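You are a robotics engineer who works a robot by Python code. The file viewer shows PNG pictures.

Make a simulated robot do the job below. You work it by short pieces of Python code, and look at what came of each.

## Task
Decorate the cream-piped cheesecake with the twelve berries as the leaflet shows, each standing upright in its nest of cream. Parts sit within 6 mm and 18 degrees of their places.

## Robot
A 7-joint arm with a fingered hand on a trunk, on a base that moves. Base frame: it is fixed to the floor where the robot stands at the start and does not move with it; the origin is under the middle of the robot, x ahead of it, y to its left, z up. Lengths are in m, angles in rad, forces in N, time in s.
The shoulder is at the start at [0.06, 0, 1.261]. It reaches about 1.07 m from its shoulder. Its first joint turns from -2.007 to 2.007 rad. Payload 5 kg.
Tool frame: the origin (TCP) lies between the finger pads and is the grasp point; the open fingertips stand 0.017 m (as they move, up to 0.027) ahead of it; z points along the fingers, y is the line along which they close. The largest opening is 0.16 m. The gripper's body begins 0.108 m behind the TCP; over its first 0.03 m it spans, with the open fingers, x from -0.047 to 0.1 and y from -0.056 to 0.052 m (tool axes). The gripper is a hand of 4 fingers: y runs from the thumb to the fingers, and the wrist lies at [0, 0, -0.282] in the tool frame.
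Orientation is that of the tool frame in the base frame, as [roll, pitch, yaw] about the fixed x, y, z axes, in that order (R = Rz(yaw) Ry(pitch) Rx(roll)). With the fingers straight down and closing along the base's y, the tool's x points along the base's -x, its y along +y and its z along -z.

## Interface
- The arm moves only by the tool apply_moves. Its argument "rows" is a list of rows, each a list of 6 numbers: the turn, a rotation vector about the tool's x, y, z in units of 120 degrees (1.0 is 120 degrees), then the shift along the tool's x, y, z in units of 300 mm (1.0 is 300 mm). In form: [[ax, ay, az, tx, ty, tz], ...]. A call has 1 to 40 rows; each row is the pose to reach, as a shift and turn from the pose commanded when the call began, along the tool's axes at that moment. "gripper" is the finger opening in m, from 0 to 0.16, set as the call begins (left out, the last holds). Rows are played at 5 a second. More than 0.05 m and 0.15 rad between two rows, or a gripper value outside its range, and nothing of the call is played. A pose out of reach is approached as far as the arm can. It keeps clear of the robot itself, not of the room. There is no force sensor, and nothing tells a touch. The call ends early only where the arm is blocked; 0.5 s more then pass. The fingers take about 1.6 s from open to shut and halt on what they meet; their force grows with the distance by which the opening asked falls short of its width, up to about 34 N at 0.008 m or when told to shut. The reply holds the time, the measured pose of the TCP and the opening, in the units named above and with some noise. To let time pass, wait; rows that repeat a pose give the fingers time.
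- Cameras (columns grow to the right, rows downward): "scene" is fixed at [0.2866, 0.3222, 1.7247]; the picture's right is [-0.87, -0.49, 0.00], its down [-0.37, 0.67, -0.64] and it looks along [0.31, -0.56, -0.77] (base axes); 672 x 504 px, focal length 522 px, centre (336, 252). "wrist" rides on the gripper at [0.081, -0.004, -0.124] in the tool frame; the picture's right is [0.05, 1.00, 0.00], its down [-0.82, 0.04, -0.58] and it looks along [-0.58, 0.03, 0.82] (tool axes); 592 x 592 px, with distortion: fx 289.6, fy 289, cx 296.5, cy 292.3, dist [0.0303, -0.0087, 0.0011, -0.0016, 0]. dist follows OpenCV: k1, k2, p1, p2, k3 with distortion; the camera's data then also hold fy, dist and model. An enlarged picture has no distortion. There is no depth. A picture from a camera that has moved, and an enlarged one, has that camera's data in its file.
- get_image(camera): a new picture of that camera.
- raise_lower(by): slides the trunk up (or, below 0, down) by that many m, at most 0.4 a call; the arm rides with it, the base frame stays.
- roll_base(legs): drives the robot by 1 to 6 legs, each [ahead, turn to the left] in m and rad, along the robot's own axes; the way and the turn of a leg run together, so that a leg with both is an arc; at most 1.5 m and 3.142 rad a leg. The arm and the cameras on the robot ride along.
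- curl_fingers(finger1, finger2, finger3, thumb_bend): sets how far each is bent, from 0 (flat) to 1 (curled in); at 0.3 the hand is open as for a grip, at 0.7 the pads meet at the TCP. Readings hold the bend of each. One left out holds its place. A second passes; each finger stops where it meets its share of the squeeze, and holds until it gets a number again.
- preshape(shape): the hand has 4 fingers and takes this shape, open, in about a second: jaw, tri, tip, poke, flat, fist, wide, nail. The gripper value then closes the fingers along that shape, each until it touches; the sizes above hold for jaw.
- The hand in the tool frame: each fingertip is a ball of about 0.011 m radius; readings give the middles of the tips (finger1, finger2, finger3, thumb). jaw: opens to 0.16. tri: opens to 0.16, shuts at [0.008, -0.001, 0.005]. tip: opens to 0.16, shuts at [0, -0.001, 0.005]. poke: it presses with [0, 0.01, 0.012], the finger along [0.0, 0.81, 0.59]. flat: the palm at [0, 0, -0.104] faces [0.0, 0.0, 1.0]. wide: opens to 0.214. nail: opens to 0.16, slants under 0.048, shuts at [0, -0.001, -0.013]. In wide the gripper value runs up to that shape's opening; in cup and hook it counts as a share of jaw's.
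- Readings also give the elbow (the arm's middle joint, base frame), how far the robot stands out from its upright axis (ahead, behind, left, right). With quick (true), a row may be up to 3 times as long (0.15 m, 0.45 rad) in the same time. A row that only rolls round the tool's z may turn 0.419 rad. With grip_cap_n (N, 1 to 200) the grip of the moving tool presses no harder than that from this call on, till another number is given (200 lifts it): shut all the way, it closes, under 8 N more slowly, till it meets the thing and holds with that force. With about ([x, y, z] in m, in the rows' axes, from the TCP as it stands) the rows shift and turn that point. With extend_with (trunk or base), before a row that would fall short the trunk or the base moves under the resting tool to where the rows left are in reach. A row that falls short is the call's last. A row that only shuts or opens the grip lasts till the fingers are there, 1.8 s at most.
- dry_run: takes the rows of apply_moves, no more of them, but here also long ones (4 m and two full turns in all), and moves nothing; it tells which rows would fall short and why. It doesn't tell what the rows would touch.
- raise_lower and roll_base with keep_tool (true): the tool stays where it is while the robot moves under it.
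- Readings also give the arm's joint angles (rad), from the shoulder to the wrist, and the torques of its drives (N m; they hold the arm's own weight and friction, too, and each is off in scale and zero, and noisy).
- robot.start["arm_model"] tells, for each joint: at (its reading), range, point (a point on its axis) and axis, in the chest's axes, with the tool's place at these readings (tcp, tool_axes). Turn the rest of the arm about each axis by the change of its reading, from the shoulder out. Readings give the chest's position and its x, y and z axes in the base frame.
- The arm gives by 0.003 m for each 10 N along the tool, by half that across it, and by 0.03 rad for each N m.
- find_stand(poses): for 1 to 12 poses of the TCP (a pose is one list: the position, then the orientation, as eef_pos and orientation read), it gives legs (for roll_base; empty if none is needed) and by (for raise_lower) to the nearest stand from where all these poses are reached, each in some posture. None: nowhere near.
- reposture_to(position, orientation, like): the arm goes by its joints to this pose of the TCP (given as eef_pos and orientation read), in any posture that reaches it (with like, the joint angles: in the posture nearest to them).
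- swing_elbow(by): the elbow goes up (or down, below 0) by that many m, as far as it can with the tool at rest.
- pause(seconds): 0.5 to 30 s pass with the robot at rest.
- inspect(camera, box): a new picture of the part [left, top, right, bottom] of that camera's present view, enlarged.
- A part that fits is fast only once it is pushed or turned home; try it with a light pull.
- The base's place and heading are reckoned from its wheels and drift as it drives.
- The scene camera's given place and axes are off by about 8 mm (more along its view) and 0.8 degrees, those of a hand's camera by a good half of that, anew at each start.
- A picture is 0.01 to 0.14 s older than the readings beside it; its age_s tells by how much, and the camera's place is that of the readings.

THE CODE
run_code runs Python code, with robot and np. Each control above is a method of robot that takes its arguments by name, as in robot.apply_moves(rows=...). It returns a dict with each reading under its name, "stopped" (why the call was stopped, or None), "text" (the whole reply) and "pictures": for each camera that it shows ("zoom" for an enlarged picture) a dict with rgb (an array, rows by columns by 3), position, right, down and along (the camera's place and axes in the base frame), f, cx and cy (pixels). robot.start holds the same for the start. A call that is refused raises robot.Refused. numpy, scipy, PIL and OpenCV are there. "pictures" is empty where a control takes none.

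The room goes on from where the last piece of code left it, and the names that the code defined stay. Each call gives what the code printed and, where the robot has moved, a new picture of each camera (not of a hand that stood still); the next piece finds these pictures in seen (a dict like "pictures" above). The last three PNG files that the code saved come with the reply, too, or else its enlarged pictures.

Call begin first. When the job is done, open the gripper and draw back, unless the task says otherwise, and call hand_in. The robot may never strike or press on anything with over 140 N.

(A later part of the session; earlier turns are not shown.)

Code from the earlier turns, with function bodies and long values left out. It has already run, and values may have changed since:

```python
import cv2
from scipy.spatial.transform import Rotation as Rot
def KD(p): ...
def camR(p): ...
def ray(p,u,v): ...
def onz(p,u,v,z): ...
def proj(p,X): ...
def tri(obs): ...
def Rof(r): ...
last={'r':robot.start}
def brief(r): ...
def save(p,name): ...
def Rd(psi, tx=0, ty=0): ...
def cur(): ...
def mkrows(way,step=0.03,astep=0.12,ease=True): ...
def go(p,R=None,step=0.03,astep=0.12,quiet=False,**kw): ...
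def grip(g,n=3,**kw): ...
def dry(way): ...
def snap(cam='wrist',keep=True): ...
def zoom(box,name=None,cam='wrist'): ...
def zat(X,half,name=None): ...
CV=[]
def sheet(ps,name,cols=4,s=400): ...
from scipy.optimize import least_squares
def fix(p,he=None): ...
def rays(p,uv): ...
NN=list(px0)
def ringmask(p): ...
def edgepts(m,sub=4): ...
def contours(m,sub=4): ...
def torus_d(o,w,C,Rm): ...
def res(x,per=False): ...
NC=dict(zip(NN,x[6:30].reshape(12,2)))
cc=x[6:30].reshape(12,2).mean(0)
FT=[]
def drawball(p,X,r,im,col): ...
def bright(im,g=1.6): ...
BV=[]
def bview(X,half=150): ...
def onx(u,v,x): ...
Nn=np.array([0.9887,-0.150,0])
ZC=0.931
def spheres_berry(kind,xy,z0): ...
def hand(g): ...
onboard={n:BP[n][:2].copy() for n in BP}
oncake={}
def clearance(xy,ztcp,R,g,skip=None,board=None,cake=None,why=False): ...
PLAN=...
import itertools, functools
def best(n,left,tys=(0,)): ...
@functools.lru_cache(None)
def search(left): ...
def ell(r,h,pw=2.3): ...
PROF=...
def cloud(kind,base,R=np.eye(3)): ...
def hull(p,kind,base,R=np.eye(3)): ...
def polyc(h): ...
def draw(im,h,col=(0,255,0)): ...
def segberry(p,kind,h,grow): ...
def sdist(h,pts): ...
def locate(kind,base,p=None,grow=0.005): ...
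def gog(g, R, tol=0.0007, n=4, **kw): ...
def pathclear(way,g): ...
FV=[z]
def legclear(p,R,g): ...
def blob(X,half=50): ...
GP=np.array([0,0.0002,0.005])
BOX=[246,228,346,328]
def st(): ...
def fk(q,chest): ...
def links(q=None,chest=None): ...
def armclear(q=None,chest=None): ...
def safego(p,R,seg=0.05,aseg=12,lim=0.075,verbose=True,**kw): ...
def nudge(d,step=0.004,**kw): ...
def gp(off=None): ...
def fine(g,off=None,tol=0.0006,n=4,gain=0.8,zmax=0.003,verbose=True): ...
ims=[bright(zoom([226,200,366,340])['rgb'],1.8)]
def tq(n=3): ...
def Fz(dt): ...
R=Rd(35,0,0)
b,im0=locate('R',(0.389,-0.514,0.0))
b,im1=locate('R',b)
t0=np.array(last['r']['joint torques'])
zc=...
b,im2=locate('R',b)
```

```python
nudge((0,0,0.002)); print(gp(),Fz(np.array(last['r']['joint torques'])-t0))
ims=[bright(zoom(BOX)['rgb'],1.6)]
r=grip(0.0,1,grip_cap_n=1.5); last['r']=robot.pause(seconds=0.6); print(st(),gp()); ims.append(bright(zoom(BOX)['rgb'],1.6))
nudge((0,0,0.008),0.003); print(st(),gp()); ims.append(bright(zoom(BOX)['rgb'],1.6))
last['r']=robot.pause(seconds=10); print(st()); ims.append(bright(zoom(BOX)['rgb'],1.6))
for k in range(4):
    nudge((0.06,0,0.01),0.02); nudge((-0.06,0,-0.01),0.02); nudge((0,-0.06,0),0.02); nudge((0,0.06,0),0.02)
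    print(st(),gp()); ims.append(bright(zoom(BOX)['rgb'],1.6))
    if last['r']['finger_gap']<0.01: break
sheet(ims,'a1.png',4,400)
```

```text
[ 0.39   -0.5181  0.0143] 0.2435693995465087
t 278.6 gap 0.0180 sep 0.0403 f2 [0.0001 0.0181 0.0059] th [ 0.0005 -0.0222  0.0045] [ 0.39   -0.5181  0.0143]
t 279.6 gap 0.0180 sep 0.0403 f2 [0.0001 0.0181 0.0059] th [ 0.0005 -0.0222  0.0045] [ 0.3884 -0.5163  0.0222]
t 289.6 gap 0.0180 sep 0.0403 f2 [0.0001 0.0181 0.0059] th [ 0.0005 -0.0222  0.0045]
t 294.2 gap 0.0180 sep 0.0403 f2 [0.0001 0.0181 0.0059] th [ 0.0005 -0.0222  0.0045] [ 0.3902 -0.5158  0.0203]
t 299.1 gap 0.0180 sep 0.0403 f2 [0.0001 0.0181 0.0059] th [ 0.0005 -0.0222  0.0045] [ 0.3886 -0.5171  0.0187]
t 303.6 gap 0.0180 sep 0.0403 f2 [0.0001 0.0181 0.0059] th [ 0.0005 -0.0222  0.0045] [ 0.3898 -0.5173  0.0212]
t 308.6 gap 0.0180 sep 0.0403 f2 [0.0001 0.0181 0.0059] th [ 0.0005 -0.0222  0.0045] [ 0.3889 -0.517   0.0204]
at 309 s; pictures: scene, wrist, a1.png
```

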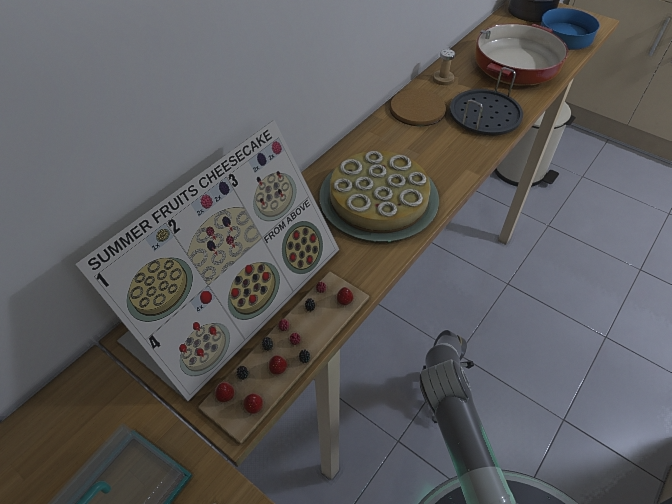

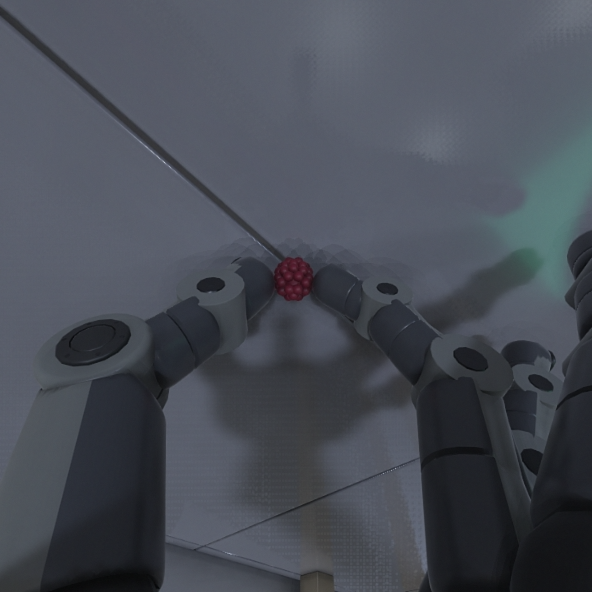

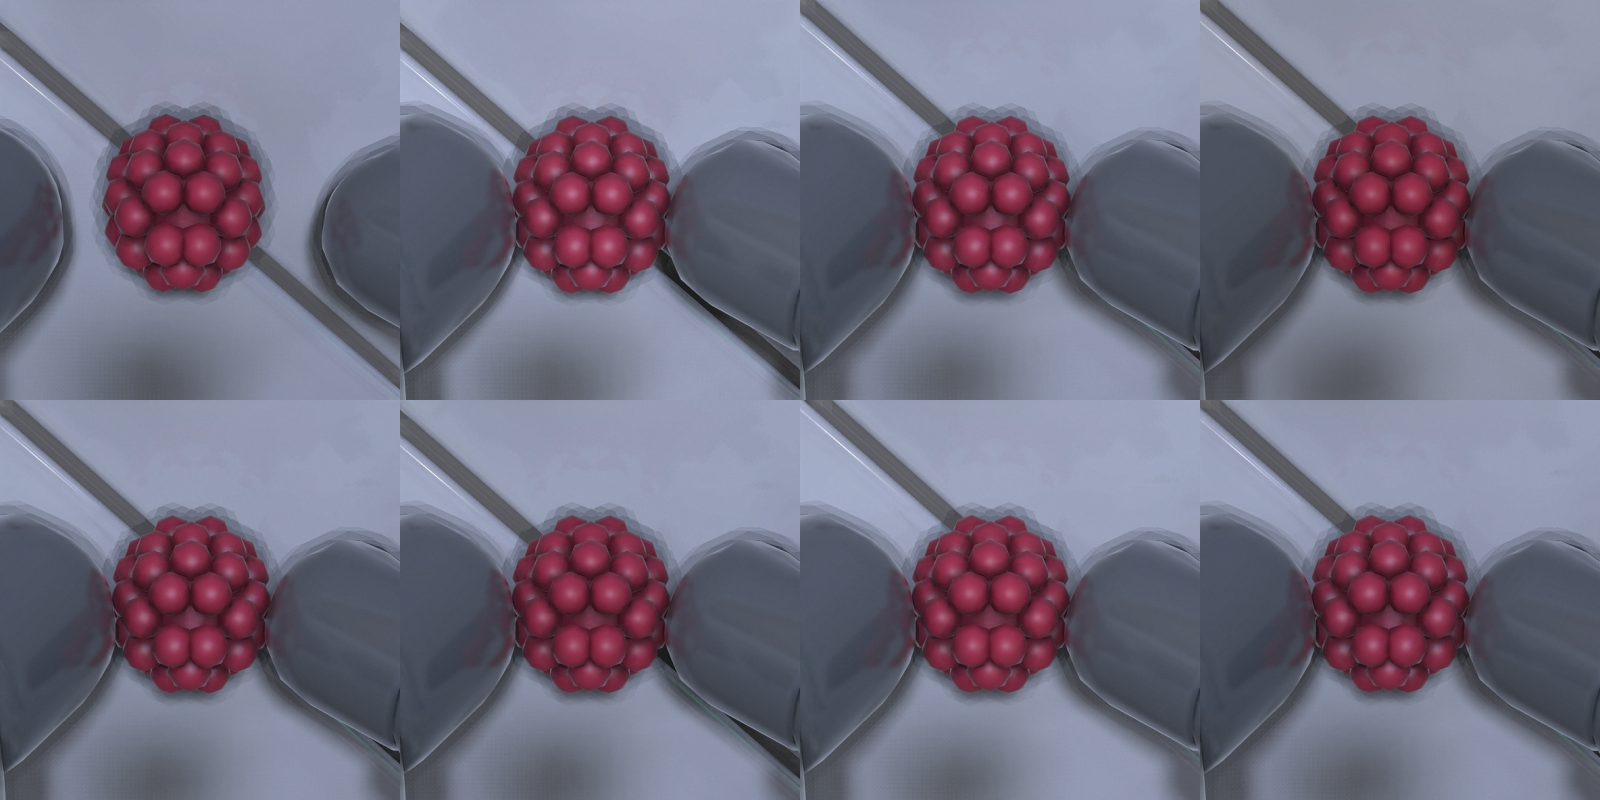

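```python
def heldoff(kind,h):
    b,im=locate(kind,gp()-[0,0,h],grow=0.003); p,Rc=cur(); return Rc.T@(b-p),im
HELD,im=heldoff('R',0.0148); print(HELD)
safego((0.31,-0.50,0.06),Rd(35,0,0),step=0.015)
W=links(); P,rr=hand(0.02); p,Rc=cur(); print('max n of arm',(W@Nn).max(),'hand',((p+P@Rc.T)@Nn+rr).max(),last['r']['stands out'])
if (W@Nn).max()<0.42:
    for k in range(2):
        r=robot.raise_lower(by=0.4); last['r']=r; print(st(),r['eef_pos'],r['stopped'],armclear())
        if r['stopped'] or r['finger_gap']<0.01: break
print(last['r']['text'])
```

```text
located R [ 0.392  -0.5136  0.0056] grow mm 0.13 med res 0.29
[-0.0045  0.0013  0.0198]
t 310.9 gap 0.0180 sep 0.0403 f2 [0.0001 0.0181 0.0059] th [ 0.0005 -0.0222  0.0045] [ 0.3096 -0.4994  0.0596] [0.3118, -0.2499, 0.6463] [0.73, 1.044, -0.497, 1.696, -2.154, -0.721, -0.548] [0.269, 0.502, 0.423, 0.206, 0.434]
max n of arm 0.3797399953796082 hand 0.4445881877183547 [0.393, 0.302, 0.345, 0.573]
t 316.4 gap 0.0180 sep 0.0403 f2 [0.0001 0.0181 0.0059] th [ 0.0005 -0.0222  0.0045] [0.3085, -0.4994, 0.4594] None [0.272, 0.506, 0.424, 0.137, 0.392]
t 321.7 gap 0.0180 sep 0.0403 f2 [0.0001 0.0181 0.0059] th [ 0.0005 -0.0222  0.0045] [0.3087, -0.5002, 0.8595] None [0.272, 0.505, 0.424, 0.173, 0.571]
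t: 321.7
eef_pos: [0.3087, -0.5002, 0.8595]
orientation: [3.14, 0.005, -2.535]
finger_gap: 0.018
shape: tip
bend: [0.08, 0.66, 0.08, 0.65]
fingertips: [[0.0295, 0.1179, -0.0093], [0.0001, 0.0181, 0.0059], [-0.0295, 0.1176, -0.0083], [0.0005, -0.0222, 0.0045]]
joint angles: [0.738, 1.038, -0.485, 1.695, -2.175, -0.716, -0.536]
joint torques: [1.57, -34.33, -4.67, -6.33, -0.14, -0.18, 0.15]
elbow: [0.3056, -0.2522, 1.4452]
trunk travel left (down, up): [-0.89, 0.1]
robot x, y, heading: [0.0022, -0.0019, -0.001]
stands out: [0.391, 0.302, 0.345, 0.573]
chest position: [-0.0001, -0.0007, 1.2794]
chest axes: [[1.0, -0.0019, -0.0001], [0.0019, 1.0, 0.0002], [0.0001, -0.0002, 1.0]]
at 322 s; pictures: scene, wrist, 504_zoom.png
```

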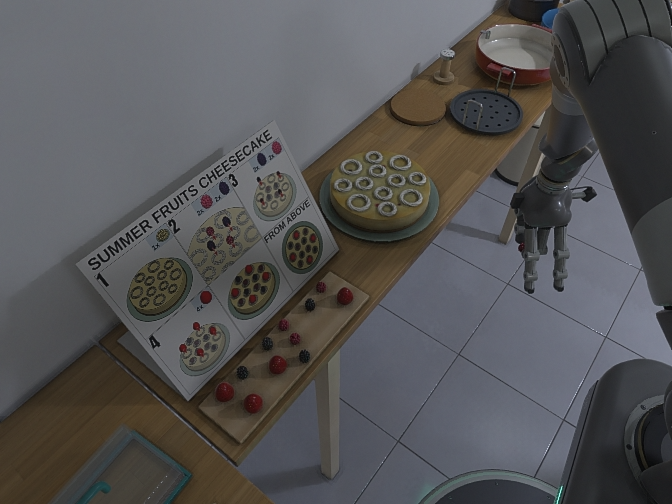

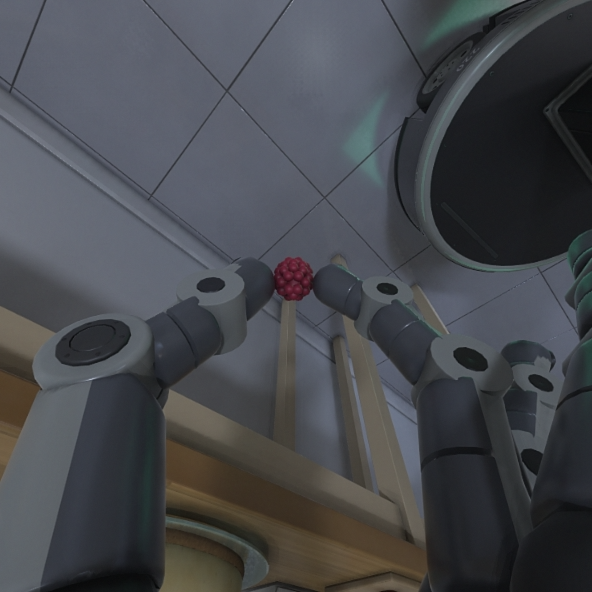

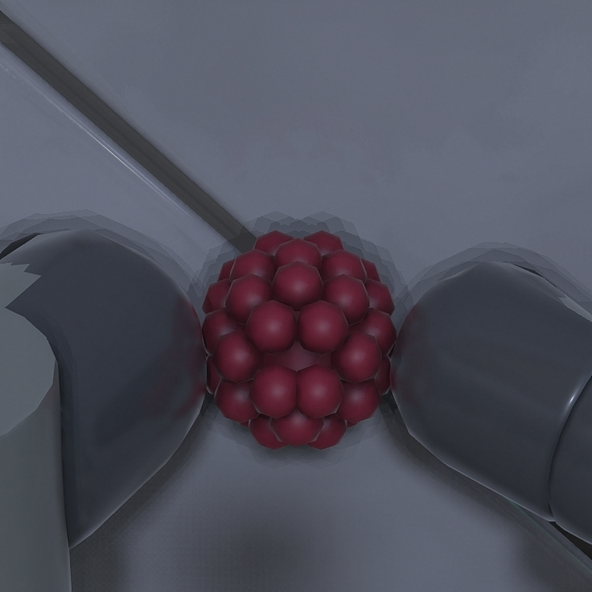

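```python
RZ=0.9333; RM=np.array([0.0207]*4+[0.016]*8); RT=0.0044
NXY=np.array([NC[n] for n in NN])
def handmask(q,p,g,extra=0.003):
    P,r=hand(g); m=np.zeros(p['rgb'].shape[:2],np.uint8)
    for c,rr in zip(P,r):
        if c[2]<-0.1: continue
        X=p['tp']+p['tR']@(c+[0,0.002,0]); o=np.array(q['position']); d=X-o; L=np.linalg.norm(d); d/=L
        if d@q['along']<0.45: continue
        a=np.cross(d,[0.3,0.5,0.8]); a/=np.linalg.norm(a); b=np.cross(d,a); t=np.linspace(0,2*np.pi,24); s_=(rr+extra)/L
        cv2.fillConvexPoly(m,np.int32(proj(q,o+d*np.sqrt(1-s_*s_)+s_*(np.outer(np.cos(t),a)+np.outer(np.sin(t),b)))),1)
    return m>0
DELTA=np.zeros(3)
def cakefit(nest,half=135,held=None):
    global DELTA
    tgt=np.r_[NC[nest],RZ]
    p=zat(tgt*0.6+0.4*np.r_[cc,RZ],half); q=fix(p)
    bad=handmask(q,p,last['r']['finger_gap'])
    bm=np.zeros(bad.shape,np.uint8)
    for n,k in oncake.items(): cv2.fillConvexPoly(bm,np.int32(hull(q,k,np.r_[NC[n],ZC]+DELTA)),1)
    if held: cv2.fillConvexPoly(bm,np.int32(hull(q,held,p['tp']+p['tR']@HELD)),1)
    bad|=cv2.dilate(bm,np.ones((13,13),np.uint8))>0
    uv=contours(ringmask(p),5); uv=uv[~bad[uv[:,1].astype(int),uv[:,0].astype(int)]]
    o,w=rays(q,uv); x=np.r_[DELTA*1000,0,0,0]
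    def tf(x):
        Rr=Rot.from_rotvec(x[3:]/100).as_matrix(); return (o-tgt-x[:3]/1000)@Rr+tgt,w@Rr
    for it,thr in enumerate((0.010,0.008,0.007)):
        o2,w2=tf(x); X=o2+w2*((RZ-o2[2])/w2[:,2])[:,None]
        e=np.abs(np.linalg.norm(X[:,None,:2]-NXY[None],axis=2)-RM); k=e.argmin(1); ok=e.min(1)<thr
        def f(x):
            o2,w2=tf(x); return np.r_[(torus_d(o2,w2[ok],np.c_[NXY[k[ok]],np.full(ok.sum(),RZ)],RM[k[ok]])-RT)*1000,x[3:]*1.5]
        s=least_squares(f,x,loss='cauchy',f_scale=(1.5,0.5,0.3)[it]); x=s.x
    DELTA=x[:3]/1000; Rr=Rot.from_rotvec(x[3:]/100).as_matrix()
    im=bright(p['rgb'],1.4); t=np.linspace(0,2*np.pi,40)
    for u,v in uv[ok]: cv2.circle(im,(int(u),int(v)),1,(255,0,0),-1)
    for j in range(12): draw(im,proj(q,(np.c_[NXY[j,0]+RM[j]*np.cos(t),NXY[j,1]+RM[j]*np.sin(t),RZ+0*t]-tgt)@Rr.T+tgt+DELTA),(0,160,0))
    print('  cake delta mm',np.round(x[:3],1),'rot deg',np.round(np.degrees(x[3:]/100),2),'n',ok.sum(),'med',round(np.median(np.abs(s.fun)),2))
    cakefit.last=(p,q,Rr,tgt)
    return im
R=Rd(35,0,0)
way=[((0.33,-0.49,1.02),R),((0.55,-0.45,1.02),R),(np.r_[NC['iBL'],0.985],R)]
print(dry(way).split('\n')[0],pathclear(way[1:],0.02))
for p_,R_ in way: go(p_,R_,step=0.02); print(st(),last['r']['elbow'],last['r']['joint angles'])
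HELD,im0=heldoff('R',0.0148); print(HELD)
im=cakefit('iBL',held='R'); sheet([im0,im],'a1.png',2,592)
```

```text
every row is in reach (np.float64(0.0633), 'leaf')
t 324.0 pos [ 0.3283 -0.4877  1.0196] err mm [-1.7  2.3 -0.4] ang 0.22 gap 0.018 stopped None
t 324.0 gap 0.0180 sep 0.0403 f2 [0.0001 0.0181 0.0059] th [ 0.0005 -0.0222  0.0045] [0.2901, -0.1782, 1.5442] [0.574, 0.752, -0.653, 1.765, -2.288, -0.969, -0.298]
t 326.8 pos [ 0.5507 -0.4507  1.0206] err mm [ 0.7 -0.7  0.6] ang 0.25 gap 0.0166 stopped None
t 326.8 gap 0.0166 sep 0.0406 f2 [-0.0003  0.0184  0.0067] th [ 0.0005 -0.0222  0.0045] [0.3642, -0.1477, 1.4732] [0.384, 0.967, -0.6, 1.312, -2.238, -1.215, 0.218]
t 328.7 pos [ 0.6656 -0.4226  0.9853] err mm [0.1 0.1 0.3] ang 0.25 gap 0.0178 stopped None
t 328.7 gap 0.0178 sep 0.0397 f2 [-0.0003  0.0184  0.0067] th [-0.0002 -0.0213  0.0045] [0.4015, -0.1583, 1.3892] [0.384, 1.196, -0.536, 0.888, -2.21, -1.382, 0.52]
  located R [ 0.666  -0.4212  0.9655] grow mm -0.14 med res 0.27
[-0.0012  0.001   0.0198]
  cake delta mm [ 0.8 -1.6  0.7] rot deg [-0.65  0.21 -0.05] n 1178 med 0.13
at 329 s; pictures: scene, wrist, a1.png
```

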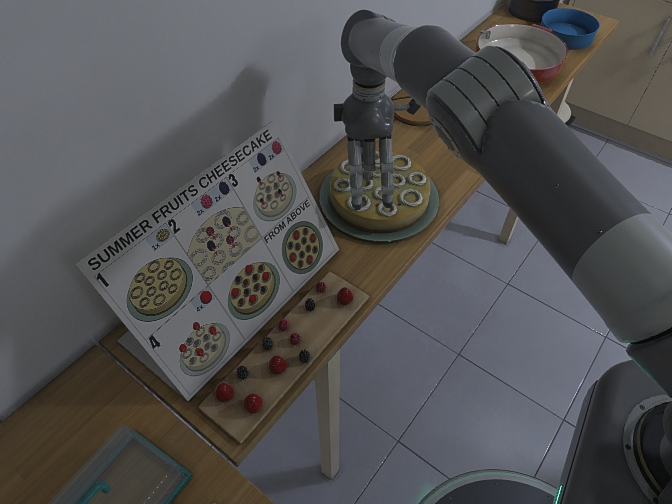

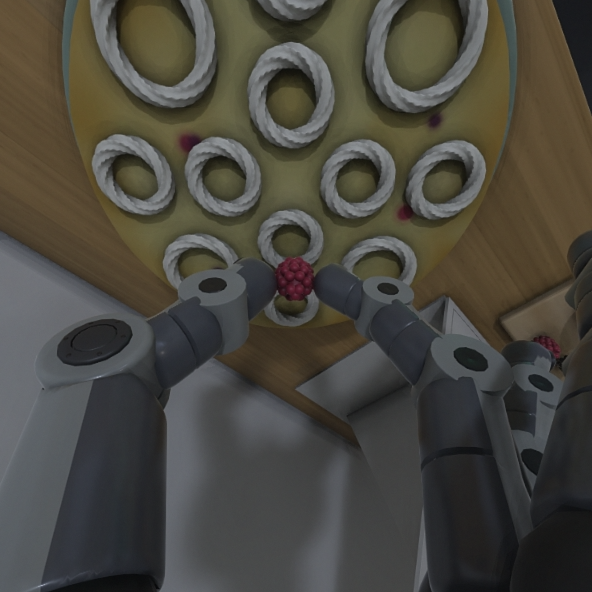

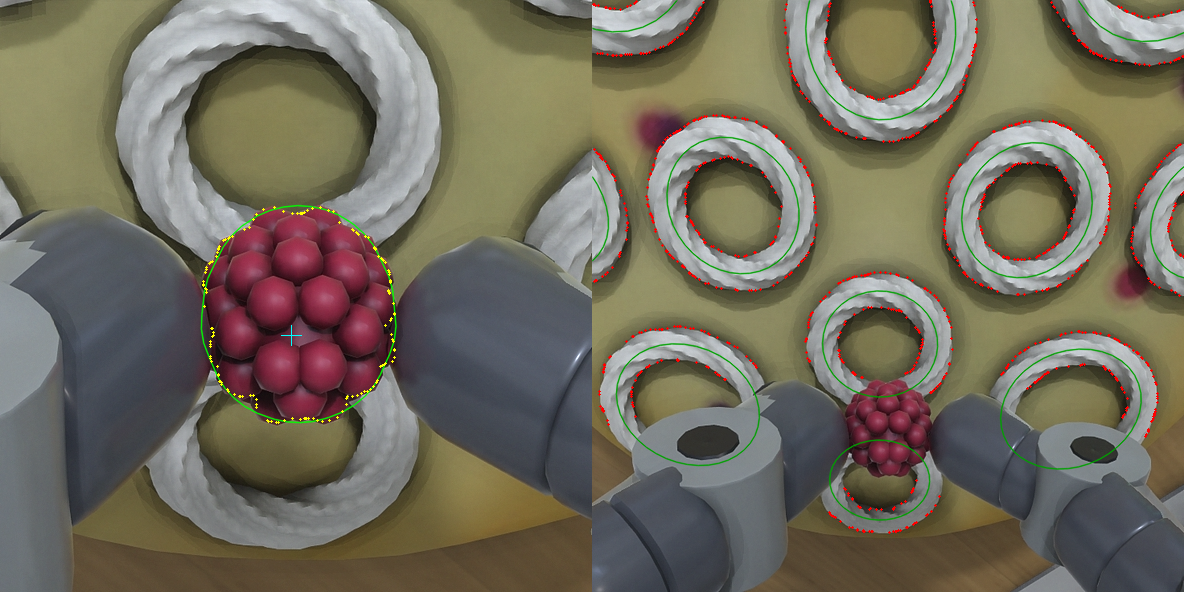

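```python
r=robot.get_image(camera='wrist'); print([k for k in r if k!='pictures'])
def camtool(p,r): 
    Rt=Rof(r); return Rt.T@(np.array(p['position'])-r['eef_pos']),Rt.T@np.array(p['along']),Rt.T@np.array(p['right'])
print(camtool(r['pictures']['wrist'],last['r']))
for i in range(3):
    nudge((0.0,0.004*(-1)**i,0)); r0=last['r']; p=robot.get_image(camera='wrist')['pictures']['wrist']; print(r0['t'],r0['eef_pos'],r0['orientation'],camtool(p,r0)[0])
    for j in range(2):
        r1=robot.pause(seconds=0.5); p=robot.get_image(camera='wrist')['pictures']['wrist']; print('   ',r1['t'],r1['eef_pos'],r1['orientation'],camtool(p,r1)[0]); last['r']=r1
```

```text
['stopped', 'text', 'taken']
(array([ 0.082 , -0.0031, -0.1236]), array([-0.5771,  0.0295,  0.8162]), array([ 0.0501,  0.9988, -0.0007]))
329.3 [0.665, -0.418, 0.9838] [-3.139, -0.001, -2.528] [ 0.0807 -0.0038 -0.1254]
    329.8 [0.6664, -0.4185, 0.9845] [-3.139, -0.001, -2.528] [ 0.0822 -0.0037 -0.1252]
    330.3 [0.6664, -0.4185, 0.9845] [-3.139, -0.001, -2.528] [ 0.0823 -0.0037 -0.1252]
330.9 [0.665, -0.4223, 0.9845] [-3.139, -0.001, -2.528] [ 0.0804 -0.0044 -0.1237]
    331.4 [0.665, -0.4223, 0.9844] [-3.139, -0.001, -2.528] [ 0.0805 -0.0045 -0.1238]
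    331.9 [0.665, -0.4224, 0.9844] [-3.139, -0.001, -2.528] [ 0.0804 -0.0044 -0.1237]
332.4 [0.6661, -0.4183, 0.9838] [-3.139, -0.001, -2.528] [ 0.0819 -0.0041 -0.124 ]
    332.9 [0.6659, -0.4188, 0.9839] [-3.139, -0.001, -2.528] [ 0.0806 -0.0041 -0.1245]
    333.4 [0.6659, -0.4188, 0.9838] [-3.139, -0.001, -2.528] [ 0.0806 -0.0041 -0.1246]
at 333 s; pictures: scene, wrist
```

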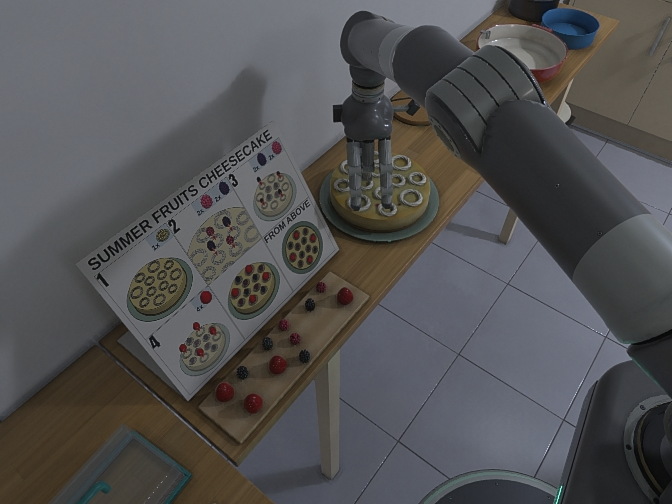

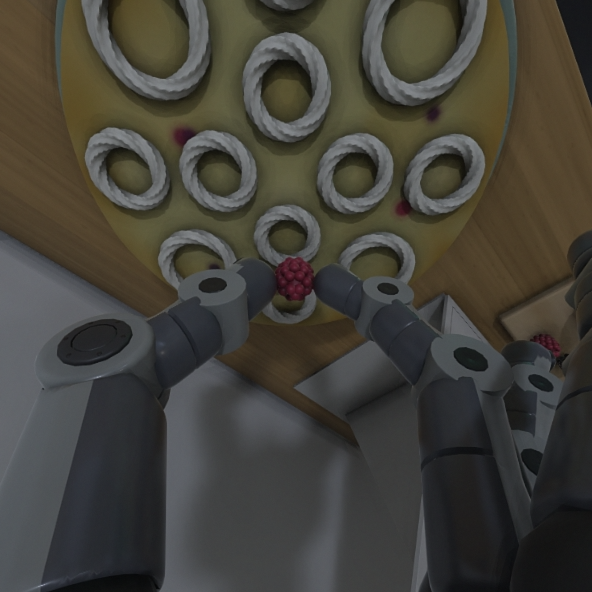

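```python
import time
allp=CV+BV+FT+FV
CT=np.mean([p['tR'].T@(np.array(p['position'])-p['tp']) for p in allp],0)
CR=Rot.from_matrix([p['tR'].T@camR(p) for p in allp]).mean().as_matrix(); print(CT,CR.T)
def toolof(p):
    Uu,_,Vt=np.linalg.svd(camR(p)); Rt=Uu@Vt@CR.T
    return np.array(p['position'])-Rt@CT,Rt
POSE={'r':None}
def setpose(p):
    p['tp'],p['tR']=toolof(p); POSE['r']=last['r']; POSE['p']=(p['tp'],p['tR']); POSE['pic']=p if 'dist' in p else POSE.get('pic')
def snap(cam='wrist',keep=False):
    p=robot.get_image(camera=cam)['pictures'][cam]
    if cam=='wrist': setpose(p)
    return p
def cur():
    if POSE['r'] is not last['r']: snap()
    return POSE['p'][0].copy(),POSE['p'][1].copy()
def zoom(box,name=None,cam='wrist'):
    p=robot.inspect(camera=cam,box=[int(b) for b in box])['pictures']['zoom']
    if cam=='wrist': setpose(p)
    if name: save(p,name)
    return p
t0_=time.time()
for d in ((0,0.002,0),(0,-0.002,0),(0.002,0,0),(-0.002,0,0),(0,0,-0.002),(0,0,0.002)):
    p0=cur()[0]; nudge(d); p1=cur()[0]; print(d,np.round((p1-p0)*1000,1)); im=cakefit('iBL',held='R')
HELD,im0=heldoff('R',0.0148); print(HELD,time.time()-t0_)
```

```text
[ 0.0818 -0.0039 -0.1239] [[ 0.0525  0.9986 -0.0009]
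 [-0.8153  0.0423 -0.5775]
 [-0.5767  0.0311  0.8164]]
(0, 0.002, 0) [-1.8  1.3  0. ]
  cake delta mm [ 1.5 -1.9  0.3] rot deg [-0.56  0.07 -0.  ] n 1197 med 0.13
(0, -0.002, 0) [ 0.9 -1.3  1.5]
  cake delta mm [ 2.4 -0.7  2.2] rot deg [-0.49  0.18  0.09] n 1223 med 0.13
(0.002, 0, 0) [ 0.9 -1.4 -1.9]
  cake delta mm [ 0.7 -2.4  0.5] rot deg [-0.74  0.21  0.02] n 1214 med 0.14
(-0.002, 0, 0) [-1.6  2.5  0.2]
  cake delta mm [ 1.2 -0.5  1.1] rot deg [-0.55  0.19  0.03] n 1201 med 0.13
(0, 0, -0.002) [ 0.2  0.6 -2.5]
  cake delta mm [ 1.7 -0.9 -0.1] rot deg [-0.6   0.16 -0.09] n 1165 med 0.12
(0, 0, 0.002) [-1.3 -1.   3.1]
  cake delta mm [ 1.  -1.2  0.2] rot deg [-0.6   0.27  0.06] n 1205 med 0.13
  located R [ 0.6657 -0.4163  0.9653] grow mm -0.12 med res 0.28
[-0.0015  0.0004  0.0198] 34.34323716163635
at 337 s; pictures: scene, wrist, 559_zoom.png, 563_zoom.png, 565_zoom.png
```

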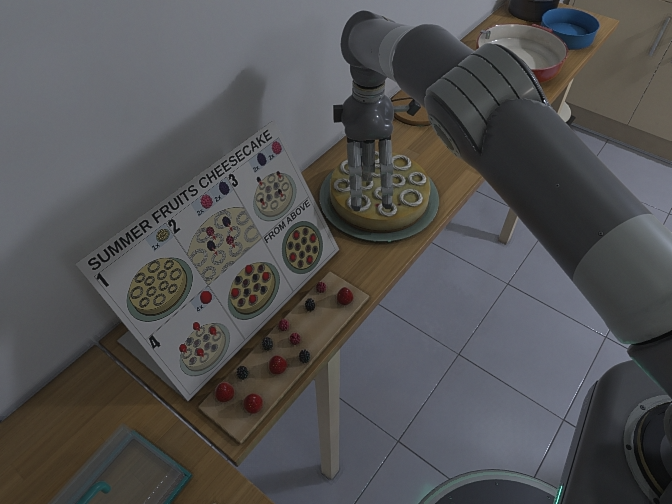

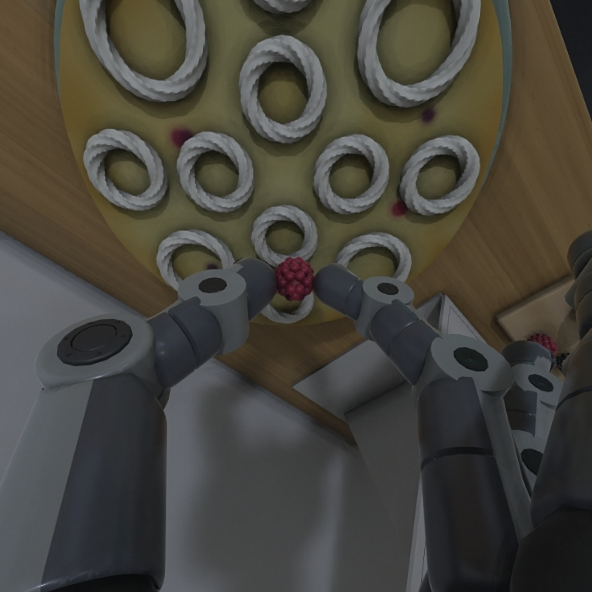

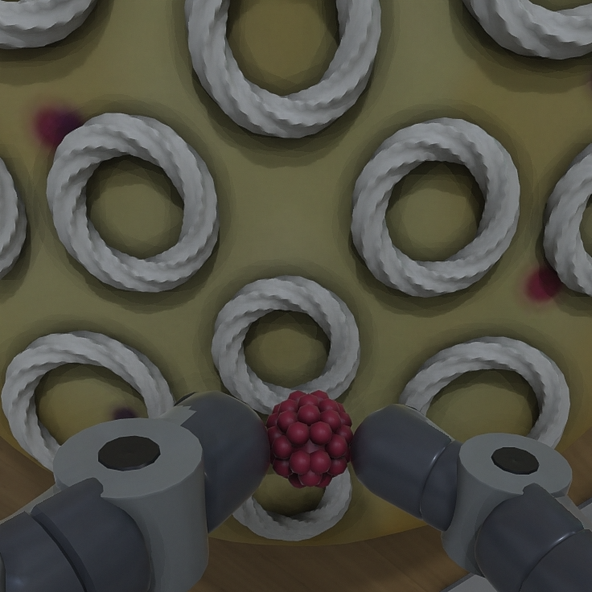

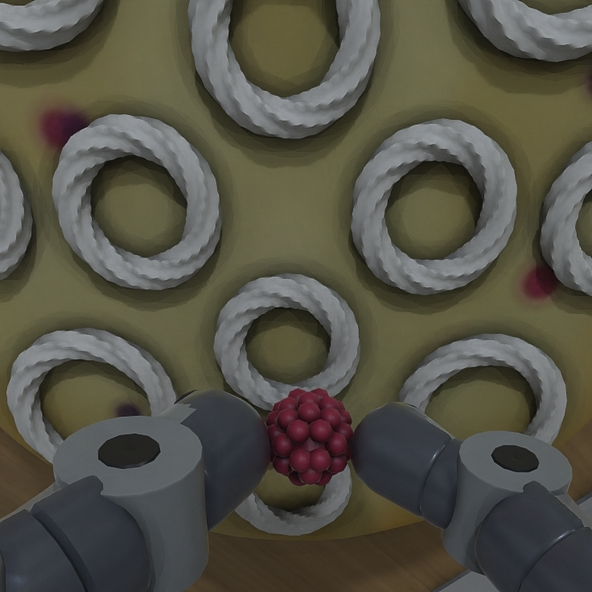

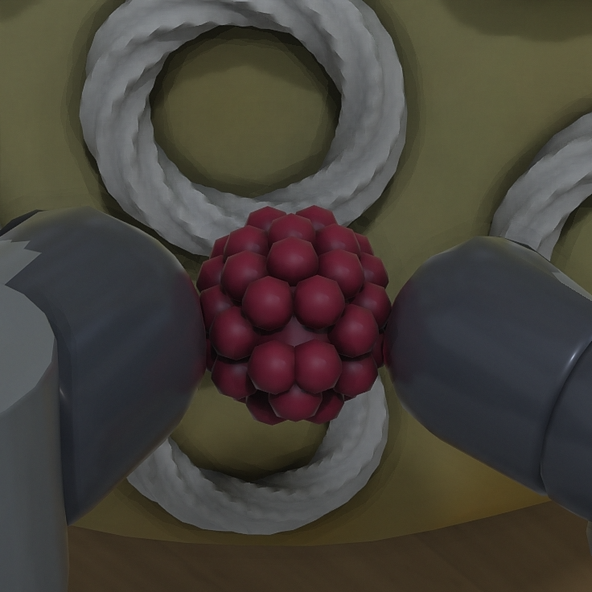

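```python
def torq(): return np.array(last['r']['joint torques'])
def aim(nest,kind,hg=0.0170):
    im=cakefit(nest,held=kind); p,q,Rr,tgt=cakefit.last
    B=p['tp']+p['tR']@HELD; G=p['tp']+p['tR']@GP; T=tgt+DELTA
    e=np.r_[(T-B)[:2],T[2]+hg-G[2]]
    print('  to go mm',np.round(e*1000,1),'base above ring centre',round((B[2]-T[2])*1000,1)); return e,im
def lower(dz,t0=None,thr=2.5):
    # 1 mm steps, stop at first touch
    t0=torq() if t0 is None else t0; n=max(1,int(round(dz/0.001))); done=0
    for i in range(n):
        nudge((0,0,-dz/n)); done+=dz/n; f=Fz(torq()-t0)
        if f>thr: print('  touch after',round(done*1000,1),'mm, F',round(f,1)); return done,True
    print('  no touch, F',round(f,1)); return done,False
def settle(nest,kind,hg=0.0170):
    ims=[]
    e,im=aim(nest,kind,hg); nudge(e+[0,0,0.014],0.006)
    e,im=aim(nest,kind,hg); ims.append(im); nudge(e+[0,0,0.005],0.003)
    e,im=aim(nest,kind,hg)
    if np.linalg.norm(e[:2])>0.0005: nudge(np.r_[e[:2],-0.0005]); e,im=aim(nest,kind,hg)
    lower(-e[2]); e,im=aim(nest,kind,hg); ims.append(im); ims.append(bright(zoom([236,218,356,338])['rgb'],1.5))
    print(st()); return ims
ims=settle('iBL','R'); sheet(ims,'a1.png',3,592)
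z=zoom([335,145,425,215],'a2.png',cam='scene')
```

```text
cake delta mm [ 1.  -1.2  0.2] rot deg [-0.59  0.28  0.07] n 1222 med 0.12
  to go mm [  0.8  -7.6 -29.6] base above ring centre 31.8
  cake delta mm [ 0.5 -1.6  1. ] rot deg [-0.63  0.22 -0.03] n 1072 med 0.13
  to go mm [  0.   -0.4 -13.3] base above ring centre 15.5
  cake delta mm [ 1.9 -1.9  0.1] rot deg [-0.47  0.24  0.04] n 1036 med 0.13
  to go mm [-0.6  0.2 -4.8] base above ring centre 7.0
  cake delta mm [ 2.  -1.9  0.3] rot deg [-0.39  0.35  0.09] n 1021 med 0.14
  to go mm [-0.5  0.2 -4.9] base above ring centre 7.1
  no touch, F 1.1
  cake delta mm [ 1.2 -1.6  1.6] rot deg [-0.33  0.2   0.03] n 1031 med 0.15
  to go mm [0.3 0.4 0.2] base above ring centre 2.0
t 342.0 gap 0.0178 sep 0.0397 f2 [-0.0003  0.0184  0.0067] th [-0.0002 -0.0213  0.0045]
at 342 s; pictures: scene, wrist, a1.png, a2.png
```

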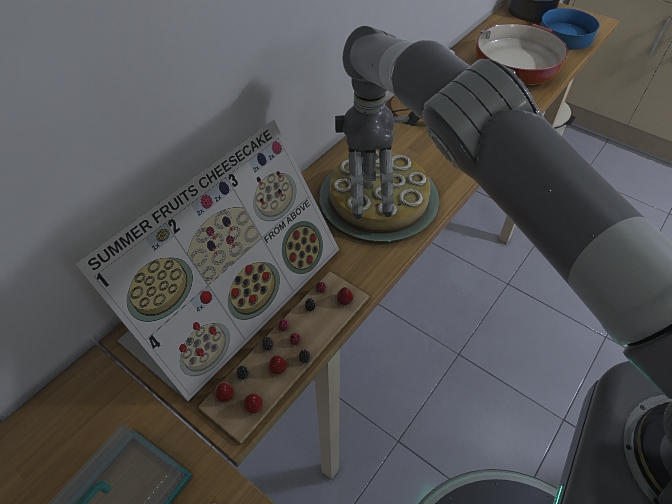

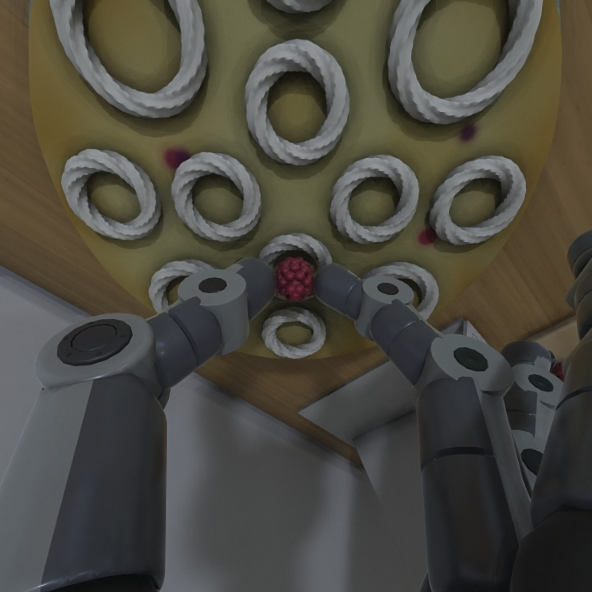

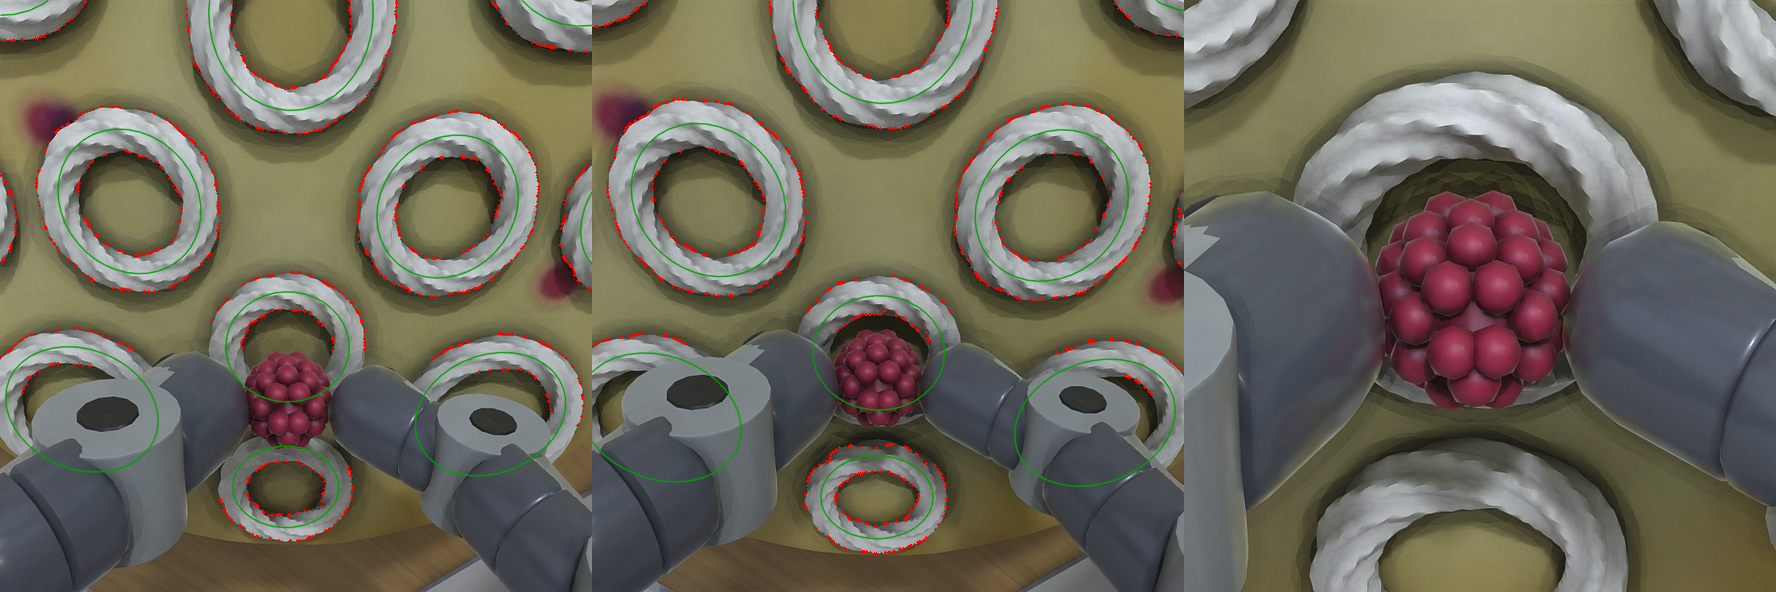

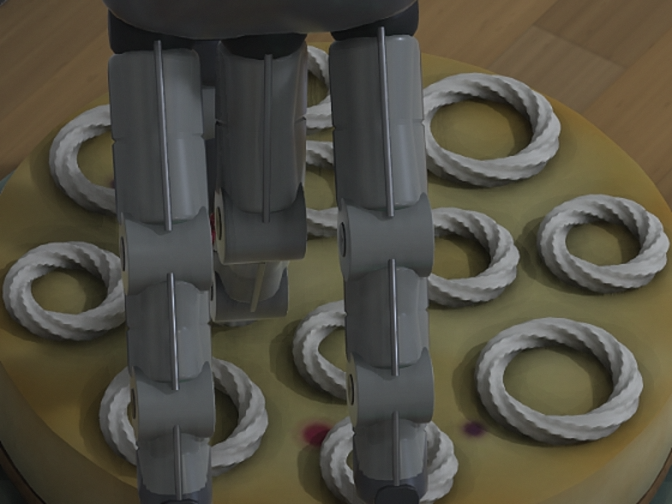

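```python
def check(nest,kind):
    im=cakefit(nest); p,q,Rr,tgt=cakefit.last
    T=tgt+DELTA; b,im2=locate(kind,T+[0,0,ZC-RZ],p=None,grow=0.002)
    print('  %s offset from nest centre mm'%nest,np.round((b-T)[:2]*1000,1)); return im,im2
def release(nest,kind,g):
    grip(g,4); ims=[bright(zoom([236,218,356,338])['rgb'],1.5)]; print(st())
    nudge((0,0,0.012),0.004); nudge((0,0,0.033),0.01); oncake[nest]=kind
    ims+=list(check(nest,kind)); return ims
ims=release('iBL','R',0.029); sheet(ims,'a1.png',3,592)
del onboard['R2']
z=zoom([335,145,425,215],'a2.png',cam='scene')
```

```text
t 343.7 gap 0.0285 sep 0.0522 f2 [0.     0.0253 0.0068] th [-0.0004 -0.0269  0.0042]
  cake delta mm [ 1.2 -1.5 -0.2] rot deg [-0.55  0.14  0.  ] n 1316 med 0.13
  located R [ 0.6654 -0.4251  0.9308] grow mm -0.21 med res 0.19
  iBL offset from nest centre mm [-1.2 -0.9]
at 346 s; pictures: scene, wrist, a1.png, a2.png
```

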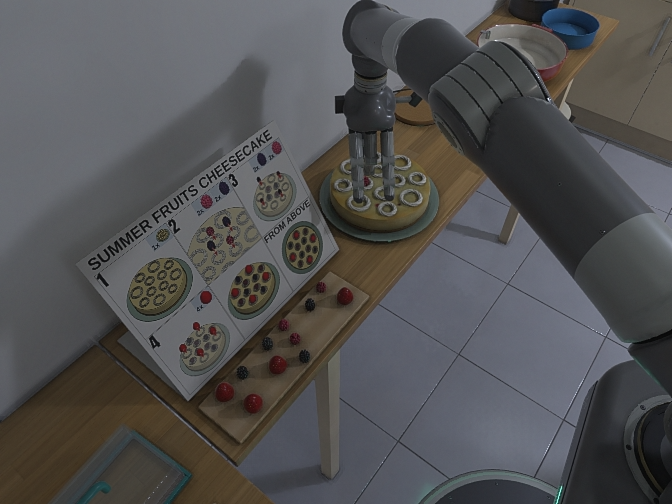

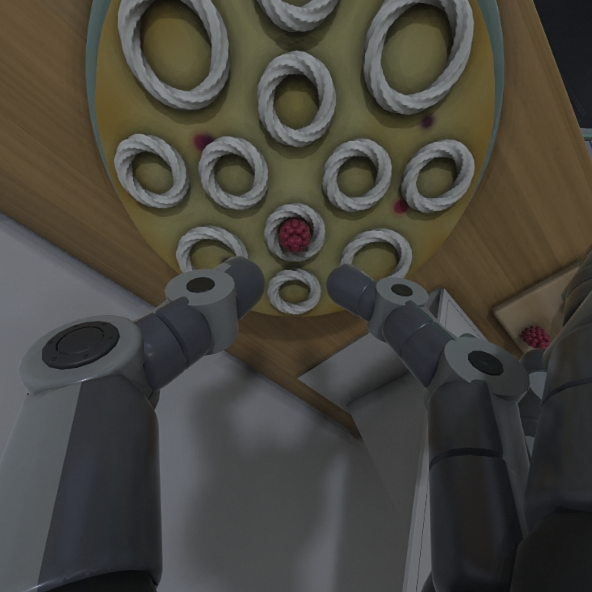

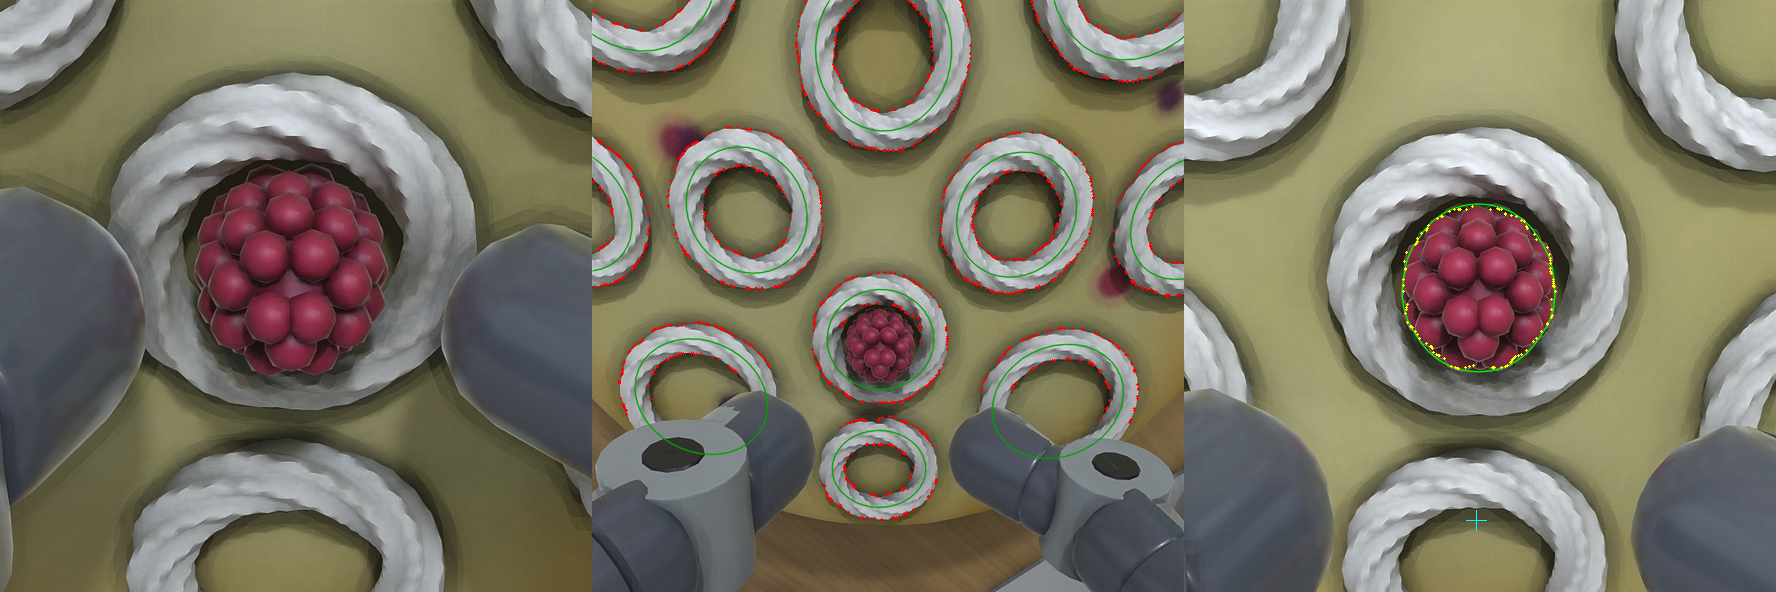

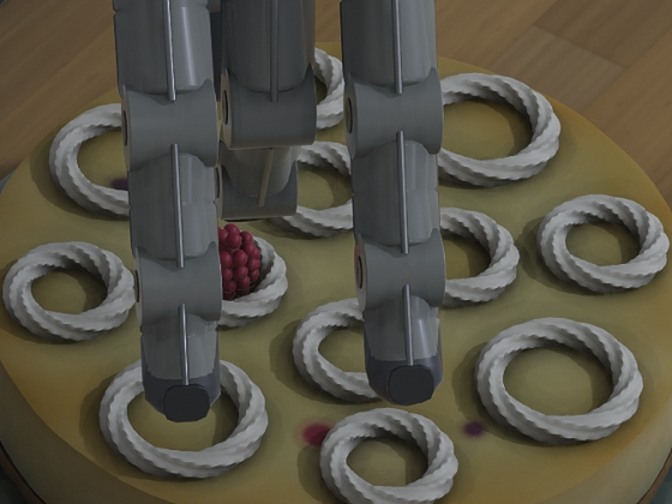

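```python
ZC=0.929; ZB=0.887
def hand(g):
    S=[]
    def seg(a,b,ra,rb,n=5):
        for s in np.linspace(0,1,n): S.append((np.array(a)*(1-s)+np.array(b)*s,ra*(1-s)+rb*s))
    y=g/2+0.0105; seg((0,y,0.006),(0,y+0.018,-0.014),0.011,0.0135); seg((0,y+0.018,-0.014),(0,y+0.033,-0.052),0.0135,0.016); seg((0,y+0.033,-0.052),(0,0.04,-0.11),0.016,0.016)
    S.append((np.array([0,y+0.002,0.014]),0.006))
    y=-g/2-0.013; seg((0,y,0.004),(0,y-0.013,-0.021),0.013,0.016); seg((0,y-0.013,-0.021),(0,y-0.034,-0.057),0.016,0.021); seg((0,y-0.034,-0.057),(0,-0.04,-0.12),0.021,0.021)
    S.append((np.array([0,y-0.006,0.013]),0.006))
    for x in(-0.03,0.03):
        seg((x,0.125,-0.015),(x,0.045,-0.11),0.013,0.016,10); seg((x,0.117,-0.008),(x,0.045,-0.11),0.013,0.016,10)
    seg((0,0,-0.14),(0,0,-0.36),0.062,0.065,6); seg((0.05,0,-0.13),(0.09,0,-0.13),0.02,0.025,3); seg((-0.05,0,-0.15),(-0.075,0,-0.15),0.015,0.015,2)
    return np.array([s[0] for s in S]),np.array([s[1] for s in S])
def spheres_berry(kind,xy,z0):
    if kind=='S': return [(np.r_[xy,z0+0.013],0.0162),(np.r_[xy,z0+0.022],0.013),(np.r_[xy,z0+0.030],0.0085)]
    if kind=='R': return [(np.r_[xy,z0+0.006],0.010),(np.r_[xy,z0+0.0115],0.010),(np.r_[xy,z0+0.018],0.005)]
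    return [(np.r_[xy,z0+0.008],0.010),(np.r_[xy,z0+0.017],0.010),(np.r_[xy,z0+0.023],0.0055)]
HGP={'R':0.015,'B':0.017,'S':0.016}; GO={'R':0.029,'B':0.029,'S':0.041}
PS=list(range(-50,131,5)); TX={'R':(0,),'B':(0,-4),'S':(0,)}
names=list(onboard); tab={}
for n in names:
    for p in PS:
        for tx in TX[n[0]]:
            R=Rd(p,tx,0); z=ZB+HGP[n[0]]+0.005
            d={'_':clearance(onboard[n],z,R,GO[n[0]],n,board={},cake={})}
            P,r=hand(GO[n[0]]); W=np.r_[onboard[n],z]+P@R.T
            for m in names:
                if m!=n: d[m]=min((np.linalg.norm(W-s,axis=1)-r-rs).min() for s,rs in spheres_berry(m[0],onboard[m],ZB))
            tab[n,p,tx]=d
def best(n,left):
    return max((min(min(tab[n,p,tx][m] for m in list(left)+['_'] if m!=n),0.012)-abs(p-35)*1e-5-abs(tx)*1e-4,p,tx) for p in PS for tx in TX[n[0]])
@functools.lru_cache(None)
def search(left):
    if not left: return (1,0,())
    k=12-len(left); out=None
    for n in left:
        if k<8 and n[0]=='S': continue
        if k<4 and sum(m[0]==n[0] for m in left)<=2: continue
        c,p,tx=best(n,left); a,b,s=search(tuple(m for m in left if m!=n))
        cand=(round(min(a,c),4),b+c,((n,p,tx,round(float(c)*1000,1)),)+s)
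        if out is None or cand[:2]>out[:2]: out=cand
    return out
print(search(tuple(names)))
for n in names: print(n,best(n,names))
P2=list(range(-55,126,10)); print('    ',' '.join('%4d'%p for p in P2))
ck=dict(oncake)
for n in ['iBR','iFL','iFR','oBL','oBR','oFR','oFL','SB','SL','SR','SF']:
    k=PLAN[n]
    print('%4s'%n,' '.join('%4d'%(1000*clearance(NC[n],RZ+0.022,Rd(p,0),GO[k],n,cake=ck)) for p in P2)); ck[n]=k
```

```text
(np.float64(0.0038), np.float64(0.10497539013508105), (('R3', 25, 0, 3.8), ('B3', -5, -4, 4.9), ('B4', 105, 0, 4.3), ('R4', 115, 0, 11.2), ('B2', 35, 0, 12.0), ('B1', 50, 0, 8.9), ('R1', 20, 0, 11.8), ('S1', 35, 0, 12.0), ('S2', 35, 0, 12.0), ('S3', 35, 0, 12.0), ('S4', 35, 0, 12.0)))
S1 (0.012, 35, 0)
R1 (np.float64(0.006313668870087666), 130, 0)
B1 (np.float64(0.007975263994557981), 115, 0)
R3 (np.float64(0.003804153045399898), 25, 0)
R4 (np.float64(0.0011567267099558563), -25, 0)
B2 (np.float64(0.003988854662068901), 100, 0)
B3 (np.float64(0.0022995804707963787), 115, 0)
S2 (np.float64(0.00838746865055675), 100, 0)
B4 (np.float64(0.004326563649819862), 105, 0)
S3 (0.0115, -15, 0)
S4 (np.float64(0.008813175889125582), 45, 0)
      -55  -45  -35  -25  -15   -5    5   15   25   35   45   55   65   75   85   95  105  115  125
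 iBR   19   14   10    6    3    3    4    7   11   16   20   24   29   33   35   30   26   21   17
 iFL   15   20   20   28   22   21   26   21   18   17   12    8    5    2    1    3    6    9   14
 iFR   14   12    7    3    0    0    1    4    9   14   11    6    2    0    0    0    3    7   12
 oBL   -7  -10  -17  -20  -19  -18  -20  -18  -11    6   25   26   22   17   13    9    5   -1    0
 oBR  -11    1   10   -4   -1    8   -5    0   -6   -3   -3   -6    3    8   13   18   22   26   25
 oFR    0    1    0    6   10   15   19   23   27   31   29   25   20   16   11    7    3    0   -2
 oFL    4   10   12    3   15   10    5    1   -1   -3   -3    0    3    7   12   16   21   26   30
  SB  -30  -17   -1    6    3    3    3    2    4    9    6   -1    5    4   -1    4    1    1    5
  SL  -19  -30  -23  -23  -32  -20   -2    5    5    8    8    5    4    6    9    7    7    8    9
  SR    0   -4  -11    2    2   -1    7    1    0    8    7    3    2    4    9    7    7    8    8
  SF    0   -4  -11    2    8    8    5    4    6    9    7    5    5    8    8    4    2    3    5
at 346 s; pictures: none, as the robot has not moved
```

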